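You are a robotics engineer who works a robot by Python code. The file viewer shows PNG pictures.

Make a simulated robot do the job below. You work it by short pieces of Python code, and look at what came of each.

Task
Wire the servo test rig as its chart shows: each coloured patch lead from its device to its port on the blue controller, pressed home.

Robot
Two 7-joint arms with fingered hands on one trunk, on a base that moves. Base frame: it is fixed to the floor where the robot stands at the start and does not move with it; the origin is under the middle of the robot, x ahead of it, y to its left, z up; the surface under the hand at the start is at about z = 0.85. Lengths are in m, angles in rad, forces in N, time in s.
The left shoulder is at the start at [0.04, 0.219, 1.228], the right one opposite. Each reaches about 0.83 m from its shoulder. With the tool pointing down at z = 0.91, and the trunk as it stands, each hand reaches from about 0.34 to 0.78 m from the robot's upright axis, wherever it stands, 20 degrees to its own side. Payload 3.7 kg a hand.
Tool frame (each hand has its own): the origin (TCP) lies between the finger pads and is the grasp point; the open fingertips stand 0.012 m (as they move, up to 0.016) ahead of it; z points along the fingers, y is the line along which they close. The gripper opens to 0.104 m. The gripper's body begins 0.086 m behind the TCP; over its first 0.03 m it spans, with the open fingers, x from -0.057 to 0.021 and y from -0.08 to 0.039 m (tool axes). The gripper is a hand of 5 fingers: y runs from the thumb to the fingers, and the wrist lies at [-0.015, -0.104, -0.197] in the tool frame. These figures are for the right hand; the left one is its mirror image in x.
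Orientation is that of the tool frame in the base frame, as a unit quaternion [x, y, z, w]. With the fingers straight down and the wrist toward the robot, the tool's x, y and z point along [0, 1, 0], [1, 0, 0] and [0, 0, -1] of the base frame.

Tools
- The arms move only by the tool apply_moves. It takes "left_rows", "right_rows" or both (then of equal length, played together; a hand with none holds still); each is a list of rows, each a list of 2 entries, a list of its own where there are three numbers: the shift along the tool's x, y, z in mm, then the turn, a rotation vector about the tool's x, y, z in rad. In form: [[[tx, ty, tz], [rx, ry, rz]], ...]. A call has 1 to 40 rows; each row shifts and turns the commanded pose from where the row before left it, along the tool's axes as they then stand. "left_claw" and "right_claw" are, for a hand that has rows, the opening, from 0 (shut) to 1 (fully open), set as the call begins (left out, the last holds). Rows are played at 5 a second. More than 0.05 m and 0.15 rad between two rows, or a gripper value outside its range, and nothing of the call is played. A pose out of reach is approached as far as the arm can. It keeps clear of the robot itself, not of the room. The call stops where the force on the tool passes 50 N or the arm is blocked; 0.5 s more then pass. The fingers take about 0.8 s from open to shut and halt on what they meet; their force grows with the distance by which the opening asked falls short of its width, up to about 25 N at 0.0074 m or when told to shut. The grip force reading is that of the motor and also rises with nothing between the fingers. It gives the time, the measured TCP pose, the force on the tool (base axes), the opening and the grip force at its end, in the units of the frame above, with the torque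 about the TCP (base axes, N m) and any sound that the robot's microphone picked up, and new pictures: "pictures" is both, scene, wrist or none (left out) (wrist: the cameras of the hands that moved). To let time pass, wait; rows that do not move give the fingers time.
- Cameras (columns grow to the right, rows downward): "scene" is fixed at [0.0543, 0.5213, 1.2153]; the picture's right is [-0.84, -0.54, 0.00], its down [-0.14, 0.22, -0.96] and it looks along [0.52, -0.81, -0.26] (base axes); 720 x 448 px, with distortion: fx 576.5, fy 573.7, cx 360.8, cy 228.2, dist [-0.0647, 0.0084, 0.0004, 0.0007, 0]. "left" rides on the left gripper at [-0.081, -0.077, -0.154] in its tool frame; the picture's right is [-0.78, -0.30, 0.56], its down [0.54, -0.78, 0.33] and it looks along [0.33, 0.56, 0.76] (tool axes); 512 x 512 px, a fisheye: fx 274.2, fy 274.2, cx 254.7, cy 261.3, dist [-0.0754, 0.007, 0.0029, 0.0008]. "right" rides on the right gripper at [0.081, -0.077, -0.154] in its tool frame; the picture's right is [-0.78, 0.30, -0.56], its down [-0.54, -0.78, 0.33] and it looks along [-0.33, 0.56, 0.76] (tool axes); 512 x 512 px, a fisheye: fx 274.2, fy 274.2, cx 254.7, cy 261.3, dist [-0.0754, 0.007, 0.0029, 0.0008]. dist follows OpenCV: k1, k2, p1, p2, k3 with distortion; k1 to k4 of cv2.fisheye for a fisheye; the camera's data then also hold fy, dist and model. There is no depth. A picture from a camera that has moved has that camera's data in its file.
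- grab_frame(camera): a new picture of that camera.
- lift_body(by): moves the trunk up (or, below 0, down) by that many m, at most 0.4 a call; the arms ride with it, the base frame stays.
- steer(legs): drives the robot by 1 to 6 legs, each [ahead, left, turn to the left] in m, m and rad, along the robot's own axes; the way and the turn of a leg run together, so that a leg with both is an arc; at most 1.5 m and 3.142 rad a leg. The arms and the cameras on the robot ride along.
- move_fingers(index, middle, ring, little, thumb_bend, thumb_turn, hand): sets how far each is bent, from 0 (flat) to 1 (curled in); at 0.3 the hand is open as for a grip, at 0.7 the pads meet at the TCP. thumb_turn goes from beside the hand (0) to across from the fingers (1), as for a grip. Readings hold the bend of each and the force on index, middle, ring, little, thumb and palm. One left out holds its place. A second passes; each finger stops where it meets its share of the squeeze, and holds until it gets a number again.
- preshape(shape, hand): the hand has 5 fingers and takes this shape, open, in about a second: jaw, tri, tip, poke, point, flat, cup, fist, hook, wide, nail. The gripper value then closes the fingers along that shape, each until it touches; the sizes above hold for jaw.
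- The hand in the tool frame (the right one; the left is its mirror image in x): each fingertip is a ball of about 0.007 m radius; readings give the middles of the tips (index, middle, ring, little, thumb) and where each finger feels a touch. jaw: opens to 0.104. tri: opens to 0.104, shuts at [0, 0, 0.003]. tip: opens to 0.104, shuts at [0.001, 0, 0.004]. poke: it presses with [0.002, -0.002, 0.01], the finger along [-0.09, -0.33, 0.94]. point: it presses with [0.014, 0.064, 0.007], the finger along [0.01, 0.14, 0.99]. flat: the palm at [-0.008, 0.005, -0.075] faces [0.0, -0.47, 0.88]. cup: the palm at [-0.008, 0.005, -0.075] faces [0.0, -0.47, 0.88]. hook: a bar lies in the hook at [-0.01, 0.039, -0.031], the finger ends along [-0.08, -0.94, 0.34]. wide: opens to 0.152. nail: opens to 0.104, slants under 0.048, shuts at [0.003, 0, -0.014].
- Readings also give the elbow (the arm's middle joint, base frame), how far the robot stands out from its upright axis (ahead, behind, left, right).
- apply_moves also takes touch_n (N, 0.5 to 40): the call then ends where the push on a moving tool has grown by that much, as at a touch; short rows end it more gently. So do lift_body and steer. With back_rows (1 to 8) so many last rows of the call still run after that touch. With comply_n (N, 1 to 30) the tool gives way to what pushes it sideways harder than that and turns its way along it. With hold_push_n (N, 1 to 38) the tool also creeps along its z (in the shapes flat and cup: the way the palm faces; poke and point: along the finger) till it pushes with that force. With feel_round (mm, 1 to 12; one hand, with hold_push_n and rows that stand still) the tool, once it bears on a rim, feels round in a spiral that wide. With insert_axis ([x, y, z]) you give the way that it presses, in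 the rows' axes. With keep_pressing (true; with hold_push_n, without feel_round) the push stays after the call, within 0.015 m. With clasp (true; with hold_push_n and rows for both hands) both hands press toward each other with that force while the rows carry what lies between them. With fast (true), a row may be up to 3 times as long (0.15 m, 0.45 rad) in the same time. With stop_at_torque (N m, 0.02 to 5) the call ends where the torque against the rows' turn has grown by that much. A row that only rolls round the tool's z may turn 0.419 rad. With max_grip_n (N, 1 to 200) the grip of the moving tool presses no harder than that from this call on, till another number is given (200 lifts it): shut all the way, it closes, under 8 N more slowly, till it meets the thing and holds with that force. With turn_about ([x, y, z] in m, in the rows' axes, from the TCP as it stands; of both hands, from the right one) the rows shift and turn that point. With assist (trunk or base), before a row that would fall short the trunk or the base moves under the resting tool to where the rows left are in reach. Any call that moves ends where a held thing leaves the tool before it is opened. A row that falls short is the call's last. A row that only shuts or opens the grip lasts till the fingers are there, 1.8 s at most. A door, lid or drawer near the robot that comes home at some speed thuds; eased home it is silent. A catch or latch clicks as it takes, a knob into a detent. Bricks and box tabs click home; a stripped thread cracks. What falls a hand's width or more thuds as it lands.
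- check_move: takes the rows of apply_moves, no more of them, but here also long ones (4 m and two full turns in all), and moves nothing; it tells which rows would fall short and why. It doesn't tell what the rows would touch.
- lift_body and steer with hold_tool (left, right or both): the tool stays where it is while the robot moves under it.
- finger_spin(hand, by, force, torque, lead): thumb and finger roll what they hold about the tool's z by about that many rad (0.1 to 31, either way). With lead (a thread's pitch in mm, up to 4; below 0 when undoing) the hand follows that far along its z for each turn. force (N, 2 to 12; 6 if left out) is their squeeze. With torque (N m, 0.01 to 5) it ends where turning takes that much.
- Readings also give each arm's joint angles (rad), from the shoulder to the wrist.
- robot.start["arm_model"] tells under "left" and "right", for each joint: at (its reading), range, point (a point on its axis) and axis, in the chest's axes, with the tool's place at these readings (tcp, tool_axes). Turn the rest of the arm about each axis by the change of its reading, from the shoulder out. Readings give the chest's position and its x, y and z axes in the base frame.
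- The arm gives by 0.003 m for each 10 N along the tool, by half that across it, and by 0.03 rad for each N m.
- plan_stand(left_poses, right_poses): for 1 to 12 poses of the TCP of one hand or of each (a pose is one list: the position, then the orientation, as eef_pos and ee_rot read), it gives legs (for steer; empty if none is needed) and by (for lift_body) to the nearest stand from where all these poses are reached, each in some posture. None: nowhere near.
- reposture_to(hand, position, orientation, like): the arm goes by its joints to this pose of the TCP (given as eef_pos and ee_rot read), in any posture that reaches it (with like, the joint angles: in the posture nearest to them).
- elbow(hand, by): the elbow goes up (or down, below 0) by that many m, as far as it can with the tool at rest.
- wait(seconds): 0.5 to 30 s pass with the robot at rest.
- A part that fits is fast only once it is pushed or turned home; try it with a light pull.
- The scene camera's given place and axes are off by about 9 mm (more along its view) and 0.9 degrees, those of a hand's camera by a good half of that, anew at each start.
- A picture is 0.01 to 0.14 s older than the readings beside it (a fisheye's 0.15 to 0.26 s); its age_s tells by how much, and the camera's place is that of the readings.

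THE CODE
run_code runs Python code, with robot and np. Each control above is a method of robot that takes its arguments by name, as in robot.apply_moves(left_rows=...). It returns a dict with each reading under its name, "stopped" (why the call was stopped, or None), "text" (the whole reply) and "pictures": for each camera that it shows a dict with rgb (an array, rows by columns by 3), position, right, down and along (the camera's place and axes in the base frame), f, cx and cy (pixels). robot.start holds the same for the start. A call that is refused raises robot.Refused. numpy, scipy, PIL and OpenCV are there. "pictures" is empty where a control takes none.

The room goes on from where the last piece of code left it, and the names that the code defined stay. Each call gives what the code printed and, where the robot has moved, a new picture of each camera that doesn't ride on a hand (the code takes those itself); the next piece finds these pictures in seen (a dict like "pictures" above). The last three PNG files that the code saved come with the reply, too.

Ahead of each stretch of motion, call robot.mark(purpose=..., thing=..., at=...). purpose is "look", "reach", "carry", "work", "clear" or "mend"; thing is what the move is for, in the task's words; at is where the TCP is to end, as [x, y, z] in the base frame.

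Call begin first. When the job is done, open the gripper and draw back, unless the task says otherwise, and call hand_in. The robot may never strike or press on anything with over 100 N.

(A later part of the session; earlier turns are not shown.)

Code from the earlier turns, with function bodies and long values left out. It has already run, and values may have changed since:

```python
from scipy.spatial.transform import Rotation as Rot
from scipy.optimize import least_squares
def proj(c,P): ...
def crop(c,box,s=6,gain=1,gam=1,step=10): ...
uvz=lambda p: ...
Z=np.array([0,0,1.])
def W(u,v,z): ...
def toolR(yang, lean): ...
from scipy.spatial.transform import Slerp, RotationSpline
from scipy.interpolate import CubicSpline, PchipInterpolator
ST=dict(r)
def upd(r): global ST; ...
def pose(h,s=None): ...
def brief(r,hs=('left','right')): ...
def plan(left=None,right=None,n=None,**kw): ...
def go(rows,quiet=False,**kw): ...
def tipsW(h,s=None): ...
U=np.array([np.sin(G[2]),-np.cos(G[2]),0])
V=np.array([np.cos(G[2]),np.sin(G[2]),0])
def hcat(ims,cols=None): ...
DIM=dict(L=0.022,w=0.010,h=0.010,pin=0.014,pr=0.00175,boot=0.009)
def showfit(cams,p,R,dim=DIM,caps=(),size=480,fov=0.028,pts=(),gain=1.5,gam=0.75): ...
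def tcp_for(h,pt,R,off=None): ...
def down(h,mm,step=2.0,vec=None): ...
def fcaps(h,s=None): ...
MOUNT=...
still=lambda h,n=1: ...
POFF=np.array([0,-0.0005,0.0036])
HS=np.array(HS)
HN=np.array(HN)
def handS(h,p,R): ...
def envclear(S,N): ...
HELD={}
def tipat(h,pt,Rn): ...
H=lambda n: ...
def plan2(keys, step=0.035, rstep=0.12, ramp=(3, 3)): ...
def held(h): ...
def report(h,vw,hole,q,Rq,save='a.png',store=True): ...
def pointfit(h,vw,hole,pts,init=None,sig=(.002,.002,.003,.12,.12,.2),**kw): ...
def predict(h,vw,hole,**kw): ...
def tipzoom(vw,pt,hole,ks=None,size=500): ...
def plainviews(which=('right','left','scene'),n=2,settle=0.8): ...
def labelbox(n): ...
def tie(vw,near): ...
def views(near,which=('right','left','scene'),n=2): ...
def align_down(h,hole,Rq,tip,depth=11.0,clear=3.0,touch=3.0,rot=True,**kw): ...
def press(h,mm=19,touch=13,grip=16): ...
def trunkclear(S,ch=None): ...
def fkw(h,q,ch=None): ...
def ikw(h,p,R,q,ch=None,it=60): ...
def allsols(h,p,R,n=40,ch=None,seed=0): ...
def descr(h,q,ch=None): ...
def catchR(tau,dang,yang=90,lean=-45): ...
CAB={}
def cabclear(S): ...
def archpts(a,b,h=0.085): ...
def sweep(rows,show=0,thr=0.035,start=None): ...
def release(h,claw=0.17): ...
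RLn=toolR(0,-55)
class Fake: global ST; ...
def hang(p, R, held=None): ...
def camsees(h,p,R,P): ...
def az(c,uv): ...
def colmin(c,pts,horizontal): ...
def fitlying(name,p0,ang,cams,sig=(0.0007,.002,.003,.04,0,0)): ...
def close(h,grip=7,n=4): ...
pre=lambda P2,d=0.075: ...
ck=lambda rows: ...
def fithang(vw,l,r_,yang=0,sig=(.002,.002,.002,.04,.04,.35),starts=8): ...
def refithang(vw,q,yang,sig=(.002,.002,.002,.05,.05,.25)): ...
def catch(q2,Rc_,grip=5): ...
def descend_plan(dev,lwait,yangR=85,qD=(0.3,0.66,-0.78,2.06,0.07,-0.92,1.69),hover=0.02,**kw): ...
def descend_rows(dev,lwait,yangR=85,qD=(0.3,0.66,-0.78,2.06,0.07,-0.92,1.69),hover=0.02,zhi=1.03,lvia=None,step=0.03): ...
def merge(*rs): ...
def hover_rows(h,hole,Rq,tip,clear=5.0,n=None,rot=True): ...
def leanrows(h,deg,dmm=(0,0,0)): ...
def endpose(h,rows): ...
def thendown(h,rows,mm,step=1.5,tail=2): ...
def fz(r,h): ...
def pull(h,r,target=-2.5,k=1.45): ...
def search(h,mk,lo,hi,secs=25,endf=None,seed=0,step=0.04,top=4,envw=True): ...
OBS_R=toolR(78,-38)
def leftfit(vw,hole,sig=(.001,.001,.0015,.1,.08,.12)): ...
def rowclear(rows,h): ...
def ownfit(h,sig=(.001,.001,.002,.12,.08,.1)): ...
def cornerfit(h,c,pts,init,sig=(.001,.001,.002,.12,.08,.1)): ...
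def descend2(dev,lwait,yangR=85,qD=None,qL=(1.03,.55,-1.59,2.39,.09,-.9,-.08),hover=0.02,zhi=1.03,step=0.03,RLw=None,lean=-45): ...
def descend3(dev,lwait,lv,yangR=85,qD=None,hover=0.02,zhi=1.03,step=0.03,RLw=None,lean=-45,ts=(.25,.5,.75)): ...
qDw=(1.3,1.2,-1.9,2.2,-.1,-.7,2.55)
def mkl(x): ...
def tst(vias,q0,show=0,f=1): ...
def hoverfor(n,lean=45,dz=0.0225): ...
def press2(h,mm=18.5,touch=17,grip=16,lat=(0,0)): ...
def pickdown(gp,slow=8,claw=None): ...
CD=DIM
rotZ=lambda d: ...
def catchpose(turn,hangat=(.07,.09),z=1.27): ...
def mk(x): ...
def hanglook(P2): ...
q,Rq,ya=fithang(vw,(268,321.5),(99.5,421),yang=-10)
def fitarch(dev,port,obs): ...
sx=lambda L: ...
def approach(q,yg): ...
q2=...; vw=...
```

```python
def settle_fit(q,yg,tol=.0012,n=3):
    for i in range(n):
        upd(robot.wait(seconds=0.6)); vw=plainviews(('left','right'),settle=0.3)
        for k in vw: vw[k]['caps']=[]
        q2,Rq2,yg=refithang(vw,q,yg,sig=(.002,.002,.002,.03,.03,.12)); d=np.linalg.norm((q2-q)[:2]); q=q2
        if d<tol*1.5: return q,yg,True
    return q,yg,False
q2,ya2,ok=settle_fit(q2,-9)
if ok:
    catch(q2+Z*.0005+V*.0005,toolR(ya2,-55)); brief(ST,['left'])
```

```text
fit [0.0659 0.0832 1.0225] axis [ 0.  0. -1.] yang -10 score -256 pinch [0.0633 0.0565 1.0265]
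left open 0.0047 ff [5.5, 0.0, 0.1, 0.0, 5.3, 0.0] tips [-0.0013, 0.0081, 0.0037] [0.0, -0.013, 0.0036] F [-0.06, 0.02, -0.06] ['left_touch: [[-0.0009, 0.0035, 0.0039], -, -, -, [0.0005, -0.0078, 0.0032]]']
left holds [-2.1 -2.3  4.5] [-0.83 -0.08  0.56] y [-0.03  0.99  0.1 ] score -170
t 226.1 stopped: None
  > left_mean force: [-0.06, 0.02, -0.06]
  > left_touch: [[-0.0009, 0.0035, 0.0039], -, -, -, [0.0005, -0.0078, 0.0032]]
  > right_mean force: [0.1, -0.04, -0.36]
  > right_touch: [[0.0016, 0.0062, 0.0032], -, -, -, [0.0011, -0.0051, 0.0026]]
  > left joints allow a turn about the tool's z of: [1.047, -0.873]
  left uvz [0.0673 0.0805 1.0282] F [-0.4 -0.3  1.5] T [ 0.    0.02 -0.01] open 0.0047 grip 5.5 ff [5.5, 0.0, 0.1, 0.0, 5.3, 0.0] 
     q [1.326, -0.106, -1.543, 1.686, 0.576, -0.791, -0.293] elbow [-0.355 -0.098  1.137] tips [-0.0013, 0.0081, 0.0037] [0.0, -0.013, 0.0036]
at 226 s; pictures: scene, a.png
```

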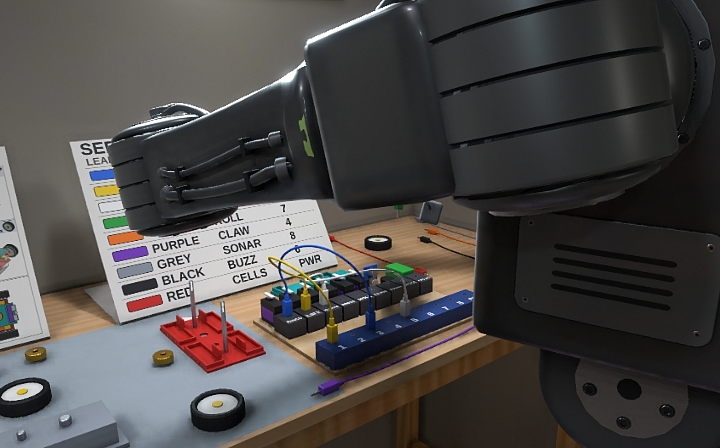

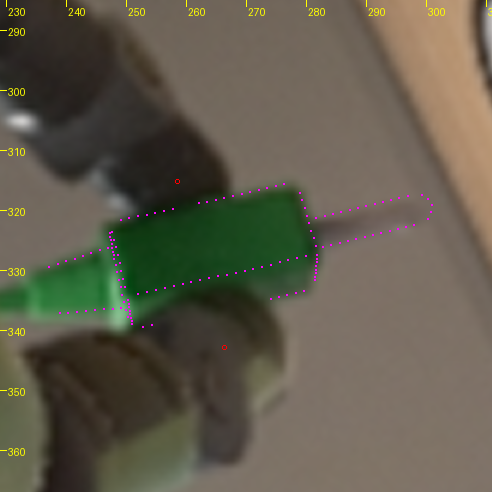

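```python
c=plainviews(('right',))['right']; c['caps']=fcaps('right')
pr,Rr=held('right'); hcat(showfit([c],pr,Rr,DIM,size=700,fov=0.025,gain=1.4,pts=tipsW('right')[[0,4]])).save('a.png')
lw=W(-.096,-.035,.95); lv=[(W(.05,.06,1.04),toolR(-6,-55)),(W(.01,.025,1.045),RLn),(W(-.04,-.01,1.04),RLn)]
rows=descend3('D4',lw,lv,qD=qDw,hover=.012); st=sweep(rows,show=4); print(ck(rows))
print('left cam sees',camsees('left',*st['left'][:2],H('D4')),camsees('left',*st['left'][:2],H('D4')+Z*.02))
```

```text
0 True sep 0.241 [ 1.6   1.59 -1.04  1.92  2.09 -0.91 -0.19] [ 1.32 -0.12 -1.54  1.68  0.57 -0.8  -0.29]
   4 True sep 0.185 [ 1.52  1.56 -1.12  2.    1.77 -0.84  0.28] [ 1.32 -0.09 -1.52  1.79  0.52 -0.9  -0.22]
   8 True sep 0.168 [ 1.38  1.52 -1.26  2.14  1.26 -0.71  1.04] [ 1.28  0.02 -1.51  2.07  0.39 -1.17 -0.06]
   12 True sep 0.172 [ 1.19  1.5  -1.38  2.31  0.72 -0.58  1.88] [ 1.18  0.34 -1.55  2.41  0.25 -1.14 -0.02]
   16 True sep 0.167 [ 0.91  1.35 -1.45  2.21  0.09 -0.5   2.37] [ 1.06  0.42 -1.63  2.39  0.08 -1.03 -0.02]
   18 True sep 0.170 [ 0.84  1.32 -1.44  2.17 -0.02 -0.49  2.43] [ 1.04  0.43 -1.64  2.38  0.05 -1.01 -0.02]
  rows 19 near: [(0.017, 'r:sonar', 'little', 18), (0.025, 'r:horn', 'little', 18), (0.026, 'r:lead', 'white', 'thumb', 18), (0.026, 'r:servo', 'index', 18), (0.031, 'r:dev', 'index', 18)]
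  end right [ 0.84  1.32 -1.44  2.17 -0.02 -0.49  2.43] elbow [ 0.37 -0.12  1.15] min margin 0.21
  end left [ 1.04  0.43 -1.64  2.38  0.05 -1.01 -0.02] elbow [-0.5  -0.19  1.06] min margin 0.08
  sep [0.24 0.2  0.17 0.17 0.17 0.16 0.17]
every row is in reach
left cam sees [322. 299.] [308. 303.]
at 226 s; pictures: scene, a.png
```

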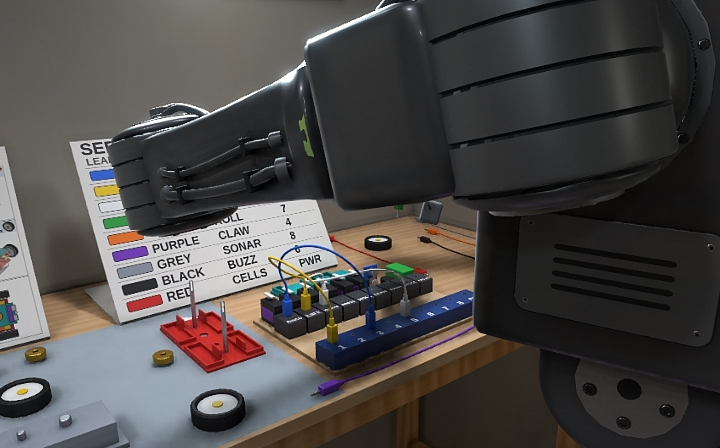

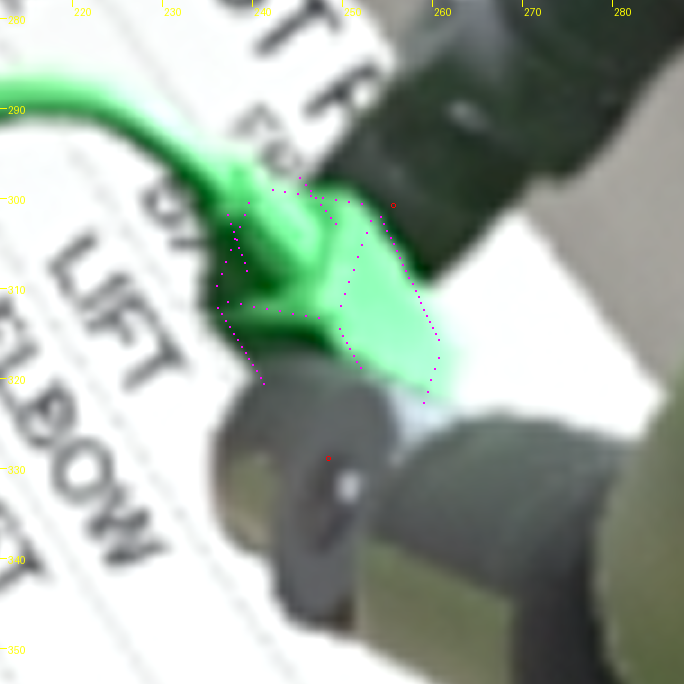

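```python
hcat(cornerfit('right',c,[((1,-1,-1),(251.5,300)),((1,1,-1),(247,314)),((-1,1,-1),(234.8,312.3)),((1,-1,1),(262.5,317)),('boot',(236.5,299.5))],HELD['right'],sig=(.001,.0007,.001,.08,.2,.06))).save('a.png')
for yg in(70,78,85):
    for dz in(-.005,-.015):
        pT,RT=tipat('right',H('D4')+Z*dz,toolR(yg,-45)); S=handS('right',pT,RT); print(yg,dz,envclear(S,HN)[:4],cabclear(S)[:2],'lean %.0f'%np.degrees(np.arccos(-RT[2,2])))
```

```text
[-0.1  1.   0.1 -0.2 -0.6  0.1  0.2 -0.3  0.3 -0.3] right holds [1.2 0.5 5.2] [-0.84  0.01  0.54] y [-0.02 -1.   -0.  ]
70 -0.005 [(0.006, 'dev', 'little'), (0.012, 'servo', 'index'), (0.021, 'horn', 'index'), (0.022, 'sonar', 'ring')] (0.024, 'white') lean 58
70 -0.015 [(-0.004, 'dev', 'little'), (0.006, 'servo', 'index'), (0.017, 'horn', 'index'), (0.021, 'sonar', 'ring')] (0.024, 'white') lean 58
78 -0.005 [(0.006, 'dev', 'little'), (0.008, 'servo', 'little'), (0.013, 'sonar', 'ring'), (0.017, 'horn', 'middle')] (0.026, 'white') lean 58
78 -0.015 [(-0.004, 'dev', 'little'), (0.001, 'servo', 'ring'), (0.01, 'sonar', 'ring'), (0.011, 'horn', 'middle')] (0.026, 'white') lean 58
85 -0.005 [(0.001, 'servo', 'little'), (0.006, 'dev', 'little'), (0.006, 'sonar', 'little'), (0.01, 'horn', 'ring')] (0.027, 'white') lean 58
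85 -0.015 [(-0.004, 'dev', 'little'), (-0.004, 'servo', 'little'), (0.001, 'sonar', 'ring'), (0.006, 'horn', 'middle')] (0.027, 'white') lean 58
at 226 s; pictures: a.png
```

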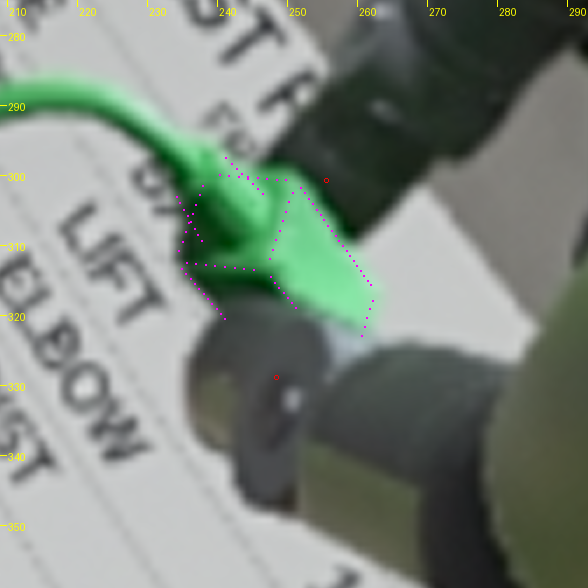

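```python
rows=descend3('D4',lw,lv,yangR=78,qD=qDw,hover=.012); st=sweep(rows); c_=ck(rows); print(c_); assert c_.startswith('every')
robot.mark(purpose='carry',thing='green lead to the WRIST socket',at=[float(x) for x in st['right'][0]])
r=go(rows)
def seeR(dev):
    vw=views(H(dev)); q,Rq,tip=predict('right',vw,dev); tipzoom(vw,tip,dev,ks=['left','scene']).save('b.png'); return vw,q,Rq,tip
vw,q,Rq,tip=seeR('D4')
```

```text
rows 21 near: [(0.018, 'r:sonar', 'little', 20), (0.02, 'r:servo', 'little', 20), (0.023, 'r:dev', 'little', 20), (0.024, 'r:lead', 'white', 'thumb', 20), (0.025, 'r:horn', 'ring', 20)]
  end right [ 0.8   1.31 -1.49  2.18 -0.38 -0.58  2.86] elbow [ 0.37 -0.12  1.14] min margin 0.14
  end left [ 1.04  0.43 -1.64  2.38  0.05 -1.01 -0.02] elbow [-0.5  -0.19  1.06] min margin 0.08
  sep [0.24 0.2  0.17 0.18 0.19 0.17 0.17]
every row is in reach
t 230.8 stopped: None
  > left_touch: [[-0.0007, 0.0029, 0.0037], -, -, -, [0.0005, -0.0086, 0.0021]]
  > right_touch: [[0.0013, 0.0063, 0.0027], -, -, -, [0.0011, -0.0052, 0.0025]]
  > left joints allow a turn about the tool's z of: [2.094, -1.92]
  > right joints allow a turn about the tool's z of: [2.967, -0.349]
  right uvz [-0.0263  0.1081  0.9199] F [0.8 0.1 0. ] T [-0.01 -0.01  0.01] open 0.009 grip 9.3 ff [7.3, 0.0, 0.0, 0.1, 7.3, 0.1] 
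     q [0.86, 1.312, -1.555, 2.18, -0.386, -0.576, 2.885] elbow [ 0.37  -0.122  1.148] tips [0.001, 0.0112, 0.0033] [0.0005, -0.0106, 0.0029]
  left uvz [-0.0939 -0.0364  0.9796] F [ 0.1  1.3 -0.5] T [ 0.01  0.01 -0.04] open 0.0047 grip 5.1 ff [5.4, 0.0, 0.0, 0.0, 5.4, 0.1] 
     q [1.047, 0.429, -1.635, 2.379, 0.059, -1.014, -0.016] elbow [-0.498 -0.194  1.062] tips [-0.0013, 0.0081, 0.0037] [0.0, -0.013, 0.0036]
  cam [-1.5 -1.3  1.5  1.7  0.2  1.8] C2(0.89 2.3,2.7 r0.4) C3(0.93 2.3,2.8 r0.1) C4(0.76 2.3,3.7 r1.0) C5(0.73 2.9,2.7 r0.3) C6(0.96 2.8,2.1 r0.1) D1(0.96 0.9,2.3 r0.4) D2(0.91 1.7,2.6 r0.2) D3(0.94 1.7,2.7 r0.1)
  cam [-0.2  0.3 -0.2 -0.2 -1.5  0.7] C2(0.97 0.3,-0.7 r0.2) C3(0.99 0.4,-0.7 r0.2) C4(0.99 0.4,-0.3 r0.1) C5(0.98 0.5,-0.4 r0.1) C6(0.98 0.4,-0.2 r0.1) D1(0.90 0.6,-0.3 r0.2) D2(0.94 0.6,-0.3 r0.1) D3(0.93 0.5,-0.7 r0.3) D4(0.84 1.1,1.2 r1.7) D5(0.93 0.6,-0.1 r0.2) D6(0.89 0.5,-0.6 r0.3) D8(0.93 0.3,-0.9 r0.6)
right axis [-0.004 -0.004 -1.   ] | tip-hole mm [-1.2  1.1 12.1] | in tool [1.2 0.5 5.2] [-0.84  0.01  0.54] y [-0.02 -1.   -0.  ]
at 231 s; pictures: scene, a.png, b.png
```

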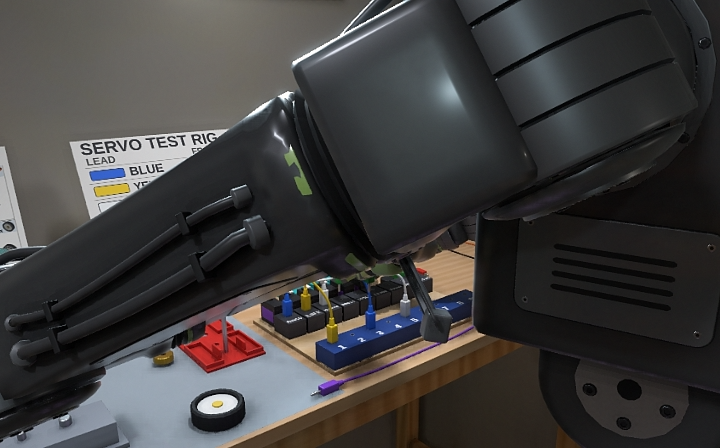

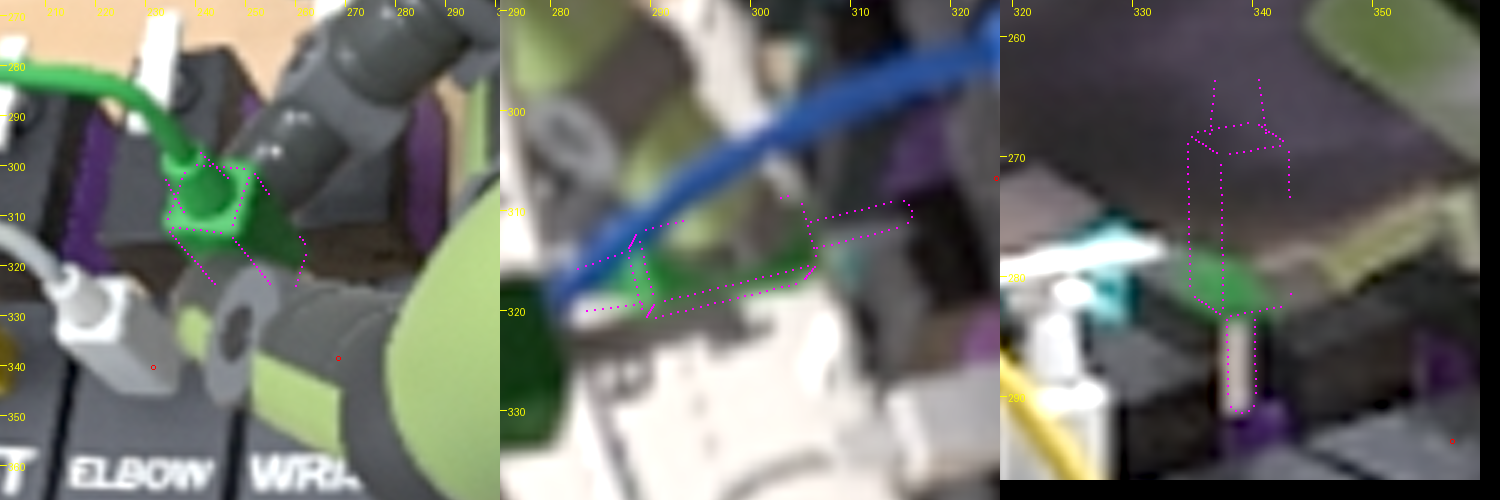

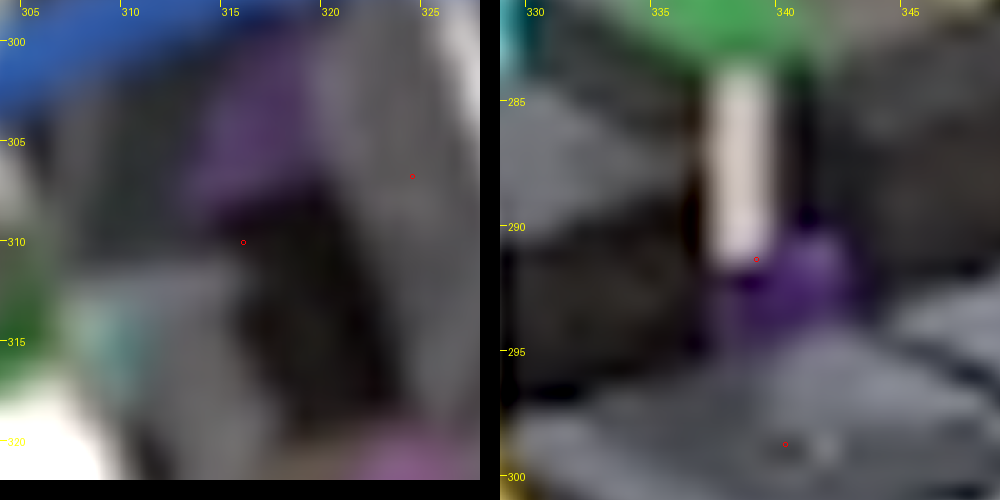

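```python
q,Rq,tip=pointfit('right',vw,'D4',[('left','tip',(314.7,311.0),.6),('left',(-1,1,1),(306,318.3),1.5),('scene','tip',(338.7,290.6),.25),('scene','neck',(338.5,283),.4)],sig=(.002,.002,.002,.05,.05,.05),save=None,store=False)
robot.mark(purpose='work',thing='green plug into the WRIST socket',at=[float(x) for x in pose('right')[0]-Z*.027])
r=align_down('right','D4',Rq,tip,depth=8,rot=False)
vw,q,Rq,tip=seeR('D4')
```

```text
resid [('l', 'tip', [(0.6), (0.1)]), ('l', (-1, 1, 1), [(1.2), (-2.1)]), ('s', 'tip', [(-0.0), (-0.0)]), ('s', 'neck', [(0.0), (-0.6)])]
right axis [-0.001 -0.007 -1.   ] | tip-hole mm [-2.2  1.1 11.9] | in tool [1.6 0.3 6.2] [-0.85  0.01  0.53] y [-0.01 -1.    0.  ]
t 233.7 stopped: stopped in row 11 (right hand): the force on the tool changed by as much as was asked; the commanded pose now lies on the row's line, as far along as the tool got
  > left_touch: [[-0.0007, 0.0048, 0.0045], -, -, -, [-0.0013, -0.0069, 0.0049]]
  > right_touch: [[0.0016, 0.0059, 0.0032], -, -, -, [0.0008, -0.0044, 0.0021]]
  > right joints allow a turn about the tool's z of: [2.967, -0.349]
  > stopped in row 11 (right hand): the force on the tool changed by as much as was asked; the commanded pose now lies on the row's line, as far along as the tool got
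  right uvz [-0.0239  0.1061  0.9022] F [-0.3  0.6  0.1] T [-0.04  0.01  0.  ] open 0.0084 grip 16.9 ff [14.0, 0.0, 0.1, 0.0, 14.2, 0.0] 
     q [0.634, 1.285, -1.353, 2.14, -0.429, -0.552, 2.857] elbow [ 0.372 -0.132  1.125] tips [0.0014, 0.0099, 0.0035] [0.0005, -0.0106, 0.0029]
tip now (by arm) mm [ 0.7  1.4 -5.1]
  cam [-1.6 -0.5  0.6  0.2  0.1  1.4] C2(0.88 2.3,1.3 r0.2) C3(0.92 2.7,1.7 r0.5) D1(0.94 1.2,0.8 r0.4) D2(0.90 1.8,0.8 r0.2) D3(0.94 2.2,1.1 r0.2) D4(0.75 1.3,0.8 r1.0)
  cam [-0.1  0.3 -0.1 -0.3 -0.8  0.4] C2(0.97 0.1,-0.6 r0.2) C3(0.99 0.2,-0.7 r0.2) C4(0.99 0.3,-0.2 r0.2) C5(0.98 0.3,-0.4 r0.0) C6(0.98 0.3,-0.3 r0.1) D1(0.91 0.4,-0.2 r0.2) D2(0.94 0.4,-0.4 r0.1) D3(0.94 0.2,-0.7 r0.3) D4(0.81 1.0,1.4 r1.9) D5(0.87 0.5,0.3 r0.7) D6(0.81 0.0,-0.9 r0.6) D8(0.91 0.0,-0.8 r0.6)
right axis [ 0.002  0.001 -1.   ] | tip-hole mm [ 2.  -0.1 -6.2] | in tool [1.2 0.5 5.2] [-0.84  0.01  0.54] y [-0.02 -1.   -0.  ]
at 234 s; pictures: scene, a.png, b.png
```

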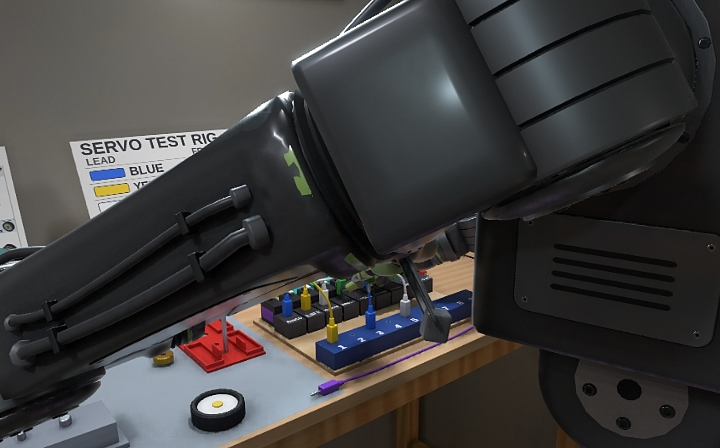

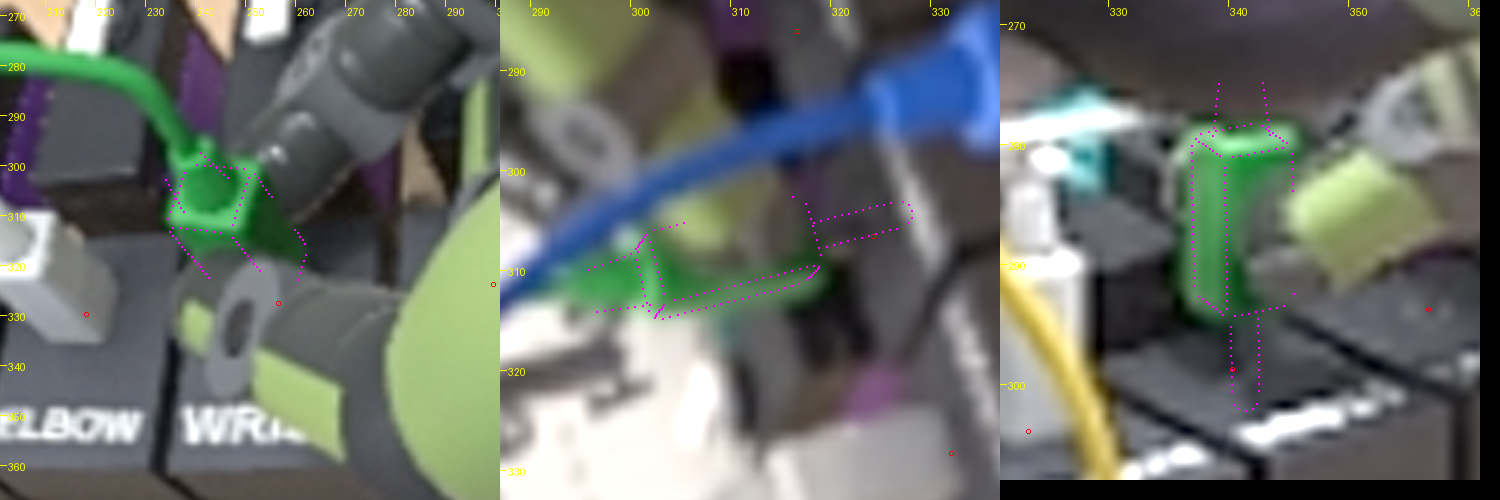

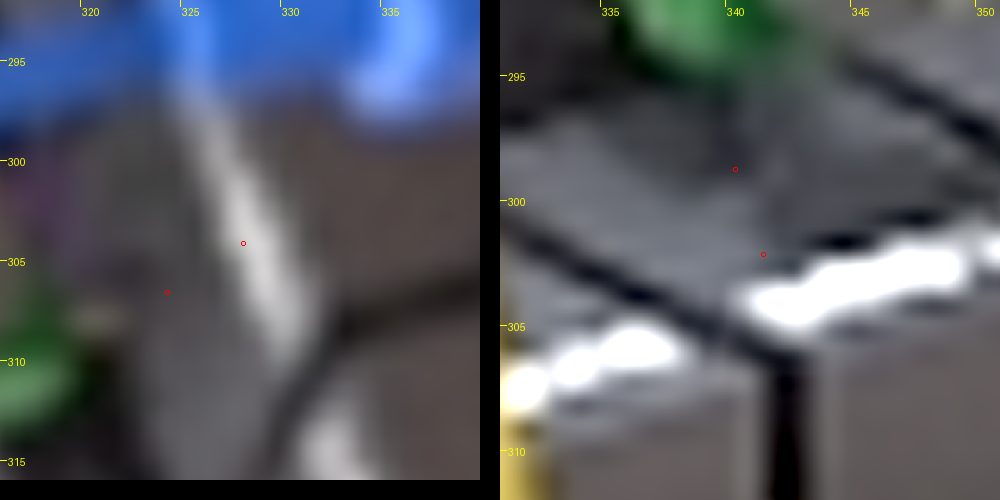

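```python
rows=leanrows('right',12); pe,Re=endpose('right',rows); print(envclear(handS('right',pe-Z*.010,Re),HN)[:4]); sweep(rows)
r=go(rows,quiet=True,comply_n=None) if False else go(rows,quiet=True); print(r['right_contact_force'],uvz(pose('right')[0]))
r=press2('right',18,17,20)
if 'snap' in r['text']: r=pull('right',r,k=1.4)
```

```text
[(0.002, 'dev', 'index'), (0.005, 'servo', 'index'), (0.014, 'horn', 'index'), (0.014, 'sonar', 'ring')]
  rows 5 near: [(0.008, 'r:dev', 'little', 0), (0.01, 'r:servo', 'little', 0), (0.013, 'r:sonar', 'ring', 0), (0.017, 'r:horn', 'middle', 0), (0.029, 'r:lead', 'white', 'thumb', 0)]
  end right [ 0.84  1.27 -1.47  2.2  -0.   -0.71  2.43] elbow [ 0.36 -0.11  1.14] min margin 0.24
[0.5, 1.1, 1.1] [-0.0237  0.1057  0.9022]
t 238.4 stopped: None
  > left_mean force: [0.0, 0.37, -0.66]
  > left_touch: [[-0.0018, 0.0025, 0.0041], -, -, -, [-0.0009, -0.0065, 0.0035]]
  > right_mean force: [-0.33, 0.61, 14.72]
  > right_touch: [[0.0007, 0.0073, 0.0034], -, -, -, [0.0021, -0.0049, 0.0021]]
  > right joints allow a turn about the tool's z of: [1.745, -0.524]
  > heard: snap
  right uvz [-0.0249  0.1062  0.8916] F [-0.6 -0.6 15.3] T [-0.01  0.03  0.01] open 0.0088 grip 19.9 ff [19.2, 0.0, 0.0, 0.0, 20.6, 0.0] 
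     q [0.791, 1.248, -1.443, 2.176, -0.063, -0.7, 2.464] elbow [ 0.361 -0.116  1.128] tips [0.0011, 0.0097, 0.0026] [0.0019, -0.0102, 0.0023]
went [ -1.3   0.5 -10.6]
  from 14.7 N up 11.0: force [0.96, 3.4, -2.23] rose 2.0 []
at 240 s; pictures: scene
```

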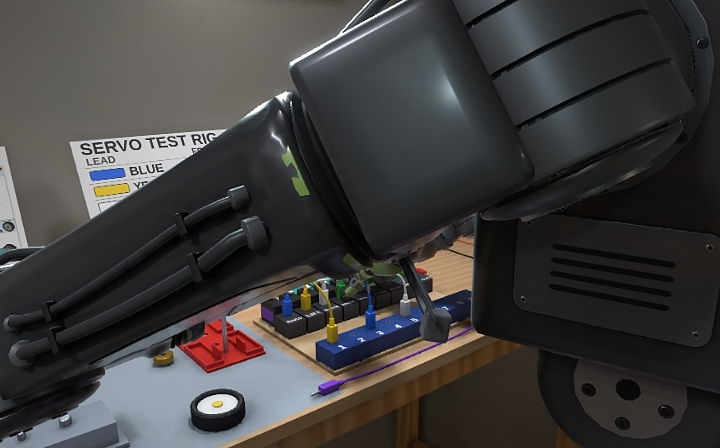

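```python
def release(h,claw=0.15,mm=1.5):
    rows=down(h,mm,1.5); rows[h+'_rows']+=still(h,1)[h+'_rows']
    return go(rows,**{h+'_claw':claw},quiet=True)
ob=W(.10,.115,.96)
robot.mark(purpose='clear',thing='green plug in the WRIST socket',at=[float(x) for x in ob])
r=release('right',0.15); brief(r,['right'])
def leftprep(port):
    vw=views(H(port),('left',)); q,Rq,tip=leftfit(vw,port)
    hcat(showfit([vw['left']],q,Rq,CD,size=500,fov=0.03,gain=1.2)).save('a.png')
leftprep('C2')
def percab(S):
    return {k:(round(float((np.linalg.norm(S[:,None,:3]-p_[None],axis=2)-S[:,3:4]-.002).min()),3)) for k,p_ in CAB.items()}
for yg in(-8,0,8):
    for dz in(.008,-.015):
        pT,RT=tipat('left',H('C2')+Z*dz,toolR(yg,-55)); print(yg,dz,percab(handS('left',pT,RT)))
print(np.round(HS[np.array(HN)=='thumb'],3)); print(np.round(HS[np.array(HN)=='index'],3))
```

```text
t 240.9 stopped: None
  > left_touch: [[-0.0014, 0.0031, 0.004], -, -, -, [-0.0005, -0.007, 0.004]]
  > right joints allow a turn about the tool's z of: [1.745, -0.524]
  right uvz [-0.0242  0.1068  0.8943] F [ 0.4 -0.2 -0.6] T [0.03 0.01 0.01] open 0.0141 grip 0.1 ff [0.0, 0.1, 0.0, 0.1, 0.2, 0.1] 
     q [0.801, 1.257, -1.442, 2.189, -0.026, -0.71, 2.438] elbow [ 0.362 -0.115  1.133] tips [0.0019, 0.0132, 0.0039] [-0.0002, -0.013, 0.0028]
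  cam [-0.2  0.2 -0.2  1.6 -1.2  0.8] C1(0.93 0.6,-0.3 r0.3) C2(0.97 0.3,0.1 r0.2) C3(0.99 0.4,-0.1 r0.1) C4(0.99 0.4,0.2 r0.1) C5(0.98 0.5,-0.1 r0.2) C6(0.98 0.4,0.3 r0.1) D1(0.91 0.6,0.2 r0.1) D2(0.93 0.6,0.1 r0.1) D3(0.93 0.6,0.2 r0.1) D4(0.75 1.0,1.5 r1.5)
left plug: change [-0.3 -0.2  0.5] [ 0.8  0.9 -2.3] score -256 | axis [-0.013  0.008 -1.   ] | tip-hole mm [  0.4 -34.7  68.8] | in tool [-2.7 -2.5  4.5] [-0.82 -0.1   0.57]
-8 0.008 {'blue': 0.01, 'yellow': 0.009, 'white': 0.037}
-8 -0.015 {'blue': 0.01, 'yellow': 0.008, 'white': 0.04}
0 0.008 {'blue': 0.008, 'yellow': 0.012, 'white': 0.036}
0 -0.015 {'blue': 0.008, 'yellow': 0.011, 'white': 0.037}
8 0.008 {'blue': 0.005, 'yellow': 0.013, 'white': 0.033}
8 -0.015 {'blue': 0.005, 'yellow': 0.013, 'white': 0.033}
[[ 0.    -0.01   0.003  0.007]
 [ 0.    -0.012 -0.002  0.007]
 [ 0.    -0.014 -0.006  0.008]
 [ 0.    -0.016 -0.011  0.008]
 [ 0.    -0.018 -0.016  0.008]
 [ 0.    -0.02  -0.023  0.009]
 [ 0.    -0.022 -0.03   0.01 ]
 [ 0.    -0.025 -0.036  0.01 ]
 [ 0.    -0.027 -0.043  0.011]
 [ 0.    -0.026 -0.052  0.013]
 [ 0.    -0.024 -0.062  0.014]
 [ 0.    -0.023 -0.071  0.016]
 [ 0.    -0.022 -0.08   0.018]]
[[ 0.     0.01   0.004  0.006]
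 [ 0.     0.012 -0.001  0.007]
 [ 0.001  0.015 -0.006  0.007]
 [ 0.002  0.017 -0.01   0.008]
 [ 0.002  0.02  -0.015  0.008]
 [ 0.003  0.023 -0.021  0.008]
 [ 0.004  0.026 -0.028  0.008]
 [ 0.004  0.029 -0.034  0.009]
 [ 0.005  0.032 -0.04   0.009]
 [ 0.006  0.031 -0.05   0.01 ]
 [ 0.008  0.03  -0.06   0.011]
 [ 0.009  0.029 -0.07   0.012]
 [ 0.01   0.028 -0.08   0.013]]
at 241 s; pictures: scene, a.png
```

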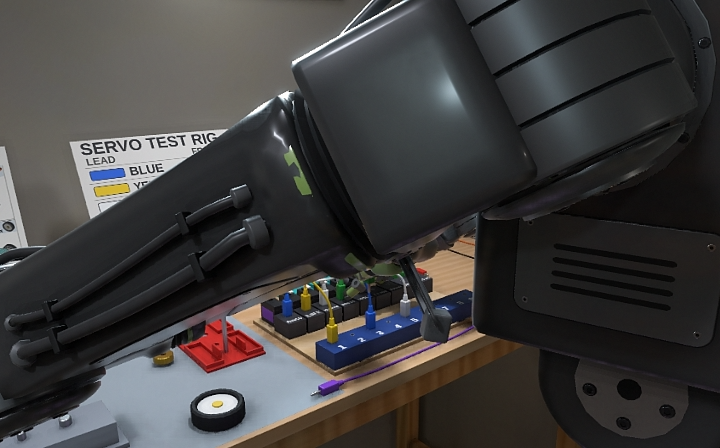

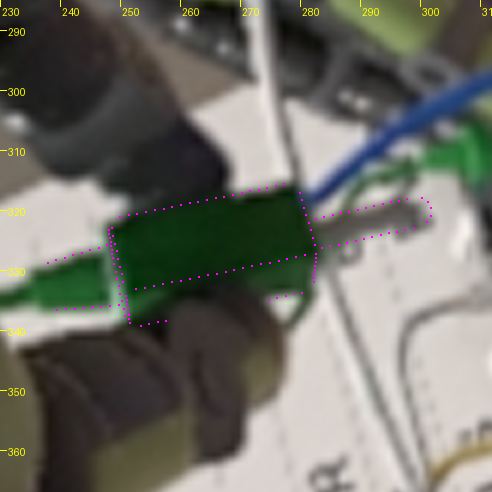

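```python
def obsplan(port,ob,yg=0,lvias=None,OBR=None):
    OBR=OBS_R if OBR is None else OBR
    p,R=pose('right'); pl0,Rl0=pose('left'); pT,RT=tipat('left',H(port)+Z*.007,toolR(yg,-55))
    mid=(p+ob)/2; mid[2]=.955
    vr=[(p-R[:,2]*.025,R),(mid,Slerp([0,1],Rot.from_matrix([R,OBR]))(.7).as_matrix()),(ob,OBR)]
    vl=lvias(pl0,Rl0,pT,RT) if lvias else [(pl0-Z*.012,Rl0),(pT-V*.022+Z*.018,RT),(pT,RT)]
    rows=plan2(dict(right=vr,left=vl),step=.022); st=sweep(rows); print(ck(rows)); print('right cam sees',camsees('right',ob,OBR,H(port)),camsees('right',ob,OBR,H(port)+Z*.04),'cam at',np.round(uvz(ob+OBR@MOUNT['right'][0]),3)); print(rowclear(rows,'left'))
    return rows,st
rows,st=obsplan('C2',W(.10,.14,.96),-4)
po,Ro=hoverfor('orangeA')
with Fake(st):
    for vias in ([(W(.27,.11,.99),toolR(45,0)),(po+Z*.035,Ro),(po,Ro)],[(W(.25,.11,.99),toolR(60,10)),(po+Z*.035,Ro),(po,Ro)],[(W(.3,.11,.99),toolR(30,-10)),(po+Z*.035,Ro),(po,Ro)]):
        sweep(plan(right=vias,step=.03))
```

```text
rows 11 near: [(0.008, 'r:dev', 'index', 0), (0.008, 'r:servo', 'index', 0), (0.009, 'l:lead', 'blue', 'index', 10), (0.016, 'r:sonar', 'ring', 0), (0.017, 'r:horn', 'index', 0), (0.028, 'l:ctrl', 'thumb', 10), (0.032, 'r:lead', 'white', 'thumb', 0)]
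  end right [ 1.01  1.61 -1.42  2.14  0.66 -0.47  1.81] elbow [ 0.4  -0.18  1.21] min margin 0.26
  end left [ 1.    0.46 -1.69  2.14  0.   -0.68 -0.03] elbow [-0.51 -0.21  1.05] min margin 0.15
  sep [0.18 0.18 0.21 0.24]
every row is in reach
right cam sees [ 68. 430.] [ 46. 425.] cam at [0.114 0.058 1.132]
[(0.034, 'bl', 'ind'), (0.033, 'bl', 'ind'), (0.032, 'bl', 'ind'), (0.03, 'bl', 'ind'), (0.026, 'bl', 'ind'), (0.022, 'bl', 'ind'), (0.018, 'bl', 'ind'), (0.014, 'bl', 'ind'), (0.011, 'bl', 'ind'), (0.01, 'bl', 'ind'), (0.009, 'bl', 'ind')]
  rows 20 near: [(0.021, 'r:table', 'index', 19)]
  end right [ 1.32  1.16 -1.88  1.04  1.19 -1.85  1.5 ] elbow [ 0.33 -0.07  1.17] min margin 0.03
  rows 21 near: [(0.021, 'r:table', 'index', 20)]
  end right [ 1.35  1.16 -1.93  1.04  1.22 -1.84  1.5 ] elbow [ 0.33 -0.07  1.17] min margin 0.03
  rows 21 near: [(0.021, 'r:table', 'index', 20)]
  end right [ 1.3   1.17 -1.84  1.04  1.18 -1.86  1.49] elbow [ 0.33 -0.07  1.17] min margin 0.03
at 241 s; pictures: scene
```

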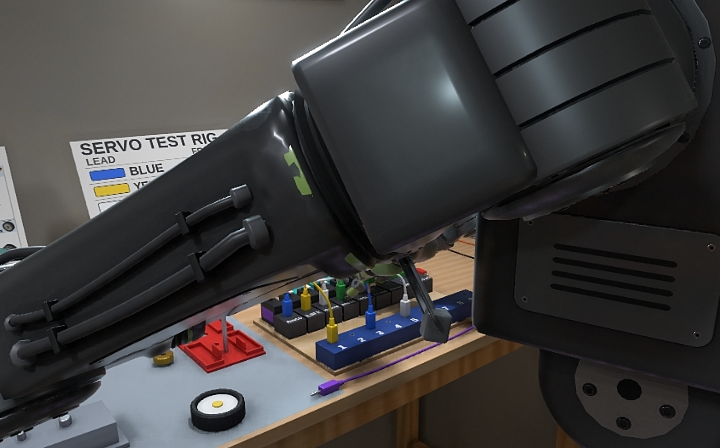

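```python
robot.mark(purpose='carry',thing='green plug to controller port 2',at=[float(x) for x in st['left'][0]])
r=go(rows)
def seeL(port):
    vw=views(H(port)); q,Rq,tip=leftfit(vw,port); report('left',vw,port,q,Rq); tipzoom(vw,tip,port).save('b.png'); return vw,q,Rq,tip
vw,q,Rq,tip=seeL('C2')
```

```text
t 243.6 stopped: None
  > left_touch: [[-0.0015, 0.0035, 0.0049], -, -, -, [-0.0009, -0.0081, 0.004]]
  > left joints allow a turn about the tool's z of: [1.571, -1.396]
  > right joints allow a turn about the tool's z of: [2.269, -6.283]
  right uvz [0.1003 0.1402 0.9599] F [-0.8 -0.1  0.1] T [-0.   -0.03  0.  ] open 0.0178 grip 0.1 ff [0.1, 0.0, 0.1, 0.0, 0.1, 0.1] 
     q [0.969, 1.614, -1.372, 2.155, 0.648, -0.476, 1.824] elbow [ 0.404 -0.183  1.208] tips [0.0005, 0.0145, 0.0045] [0.0002, -0.0152, 0.0017]
  left uvz [-0.0952 -0.0032  0.919 ] F [0.8 0.4 0.7] T [-0.01  0.03  0.01] open 0.0034 grip 4.6 ff [5.3, 0.1, 0.0, 0.0, 5.4, 0.0] 
     q [0.99, 0.473, -1.679, 2.154, 0.007, -0.686, -0.044] elbow [-0.509 -0.21   1.052] tips [-0.0019, 0.0084, 0.0044] [-0.0016, -0.0146, 0.0028]
  cam [-1.5 -0.   0.6 -0.3  0.6  1. ] C4(0.77 1.2,0.7 r0.2) C5(0.81 1.8,1.2 r0.6) C6(0.98 1.7,0.8 r0.2) D1(0.96 0.3,0.3 r0.3) D2(0.96 0.6,0.4 r0.1) D3(0.97 0.7,0.6 r0.1) D4(0.98 0.9,0.6 r0.1)
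  cam [ 0.6 -0.4 -1.7  4.2  1.7  0.2] C1(0.87 -1.9,0.4 r0.5) C2(0.91 -1.9,1.3 r0.1) C3(0.94 -1.7,1.6 r0.0) C4(0.98 -1.6,1.8 r0.2) C5(0.92 -1.3,1.7 r0.2) C6(0.97 -0.9,2.7 r0.8) D1(0.91 -1.3,0.8 r0.2) D4(0.89 -1.3,1.3 r0.1)
left plug: change [-0.5 -0.1  0.5] [-2.1 -2.9  0.6] score -186 | axis [ 0.039 -0.05  -0.998] | tip-hole mm [ 0.6 -3.2  7.7] | in tool [-3.4 -2.6  4.3] [-0.85 -0.06  0.53]
left axis [ 0.039 -0.05  -0.998] | tip-hole mm [ 0.6 -3.2  7.7] | in tool [-3.4 -2.6  4.3] [-0.85 -0.06  0.53] y [0.01 0.99 0.12]
at 244 s; pictures: scene, a.png, b.png
```

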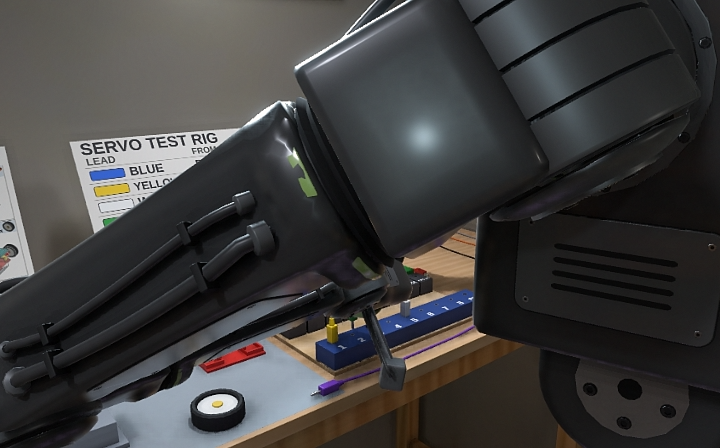

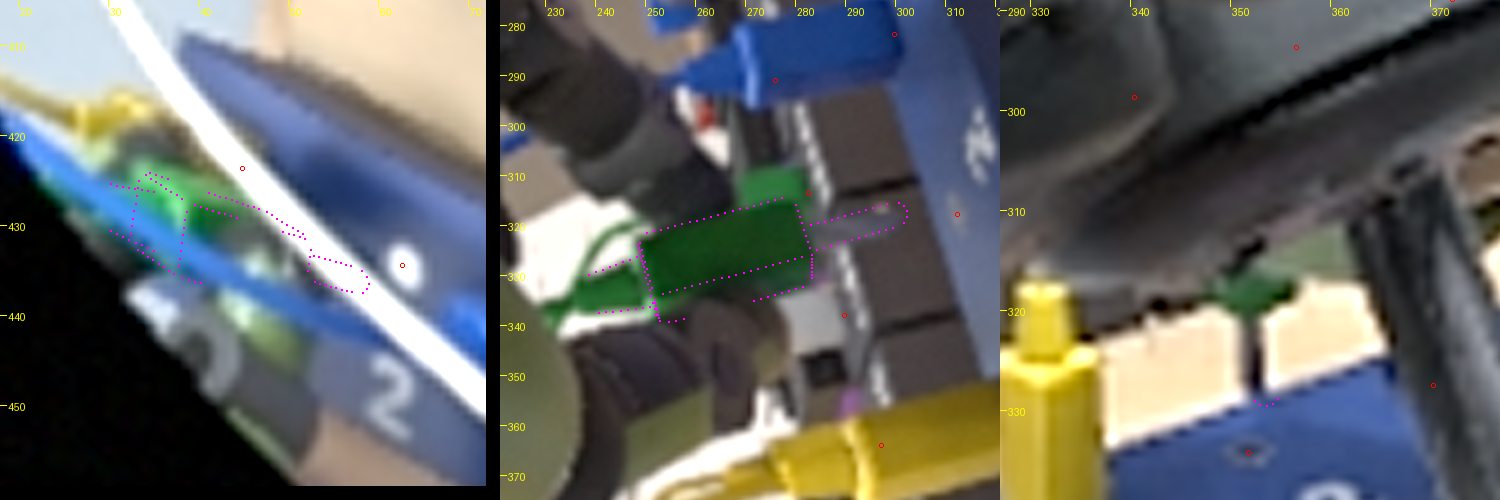

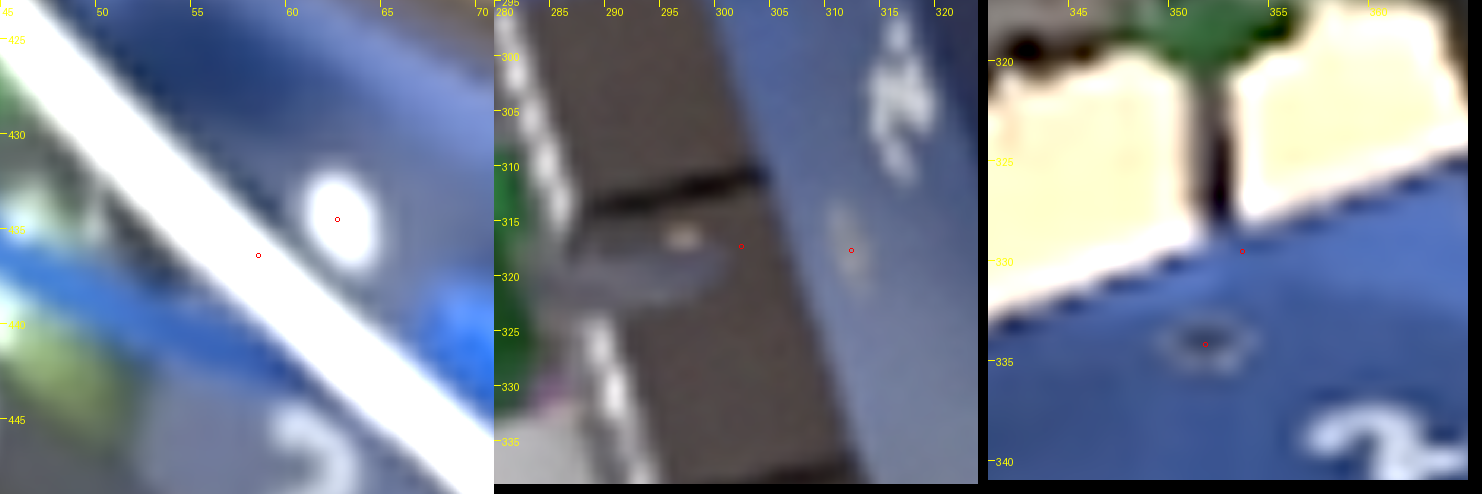

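```python
q,Rq,tip=pointfit('left',vw,'C2',[('left','tip',(299.3,318.6),.4),('left','neck',(282.8,322.5),.6),('scene','tip',(352.3,328.0),.25),('scene','neck',(351.9,319.5),.35)],sig=(.0015,.0015,.002,.04,.04,.05),save=None)
robot.mark(purpose='work',thing='green plug into controller port 2',at=[float(x) for x in pose('left')[0]-Z*.022])
r=align_down('left','C2',Rq,tip,depth=8,rot=False)
vw,q,Rq,tip=seeL('C2')
```

```text
resid [('l', 'tip', [(1.2), (0.2)]), ('l', 'neck', [(-0.2), (1.1)]), ('s', 'tip', [(0.3), (-0.0)]), ('s', 'neck', [(0.3), (-0.5)])]
left axis [ 0.051  0.01  -0.999] | tip-hole mm [1.5 0.1 6.8] | in tool [-3.2 -2.2  6.3] [-0.81 -0.05  0.58] y [0.02 0.99 0.11]
t 246.5 stopped: stopped in row 11 (left hand): the force on the tool changed by as much as was asked; the commanded pose now lies on the row's line, as far along as the tool got
  > left_touch: [[-0.0017, 0.003, 0.0054], -, -, -, [-0.0014, -0.0074, 0.0043]]
  > left joints allow a turn about the tool's z of: [1.571, -1.222]
  > stopped in row 11 (left hand): the force on the tool changed by as much as was asked; the commanded pose now lies on the row's line, as far along as the tool got
  left uvz [-0.0954 -0.0022  0.907 ] F [ 0.1 -0.6  1.2] T [ 0.01 -0.03 -0.01] open 0.0034 grip 4.9 ff [5.7, 0.1, 0.0, 0.0, 5.2, 0.0] 
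     q [0.958, 0.476, -1.681, 2.122, -0.023, -0.654, -0.045] elbow [-0.506 -0.214  1.045] tips [-0.0019, 0.0084, 0.0044] [-0.0009, -0.0126, 0.0031]
tip now (by arm) mm [ 0.5 -0.4 -6.2]
  cam [-1.1  0.2  0.8 -0.6  1.   1.3] C4(0.76 0.9,0.7 r0.2) C5(0.81 1.3,1.1 r0.6) C6(0.98 1.2,0.7 r0.2) D1(0.96 -0.1,0.2 r0.2) D2(0.97 0.3,0.3 r0.1) D3(0.97 0.3,0.3 r0.1) D4(0.98 0.4,0.4 r0.1)
  cam [ 0.8  0.5 -1.   0.1  1.4  0.1] C1(0.80 -2.1,-2.7 r1.6) C2(0.89 -1.9,-0.9 r0.1) C3(0.92 -1.5,-0.7 r0.1) C4(0.97 -1.4,-0.1 r0.3) C5(0.93 -1.3,-0.1 r0.2) C6(0.90 -1.6,-0.7 r0.6) D1(0.82 -1.1,0.7 r1.5) D4(0.76 -1.8,-1.6 r1.3)
left plug: change [-0.1  0.2 -1.7] [-0.6 -1.9  0.7] score -185 | axis [ 0.064 -0.025 -0.998] | tip-hole mm [ 0.5  0.5 -4.8] | in tool [-1.8 -2.   5.3] [-0.83 -0.03  0.55]
left axis [ 0.064 -0.025 -0.998] | tip-hole mm [ 0.5  0.5 -4.8] | in tool [-1.8 -2.   5.3] [-0.83 -0.03  0.55] y [0.02 1.   0.09]
at 247 s; pictures: scene, a.png, b.png
```

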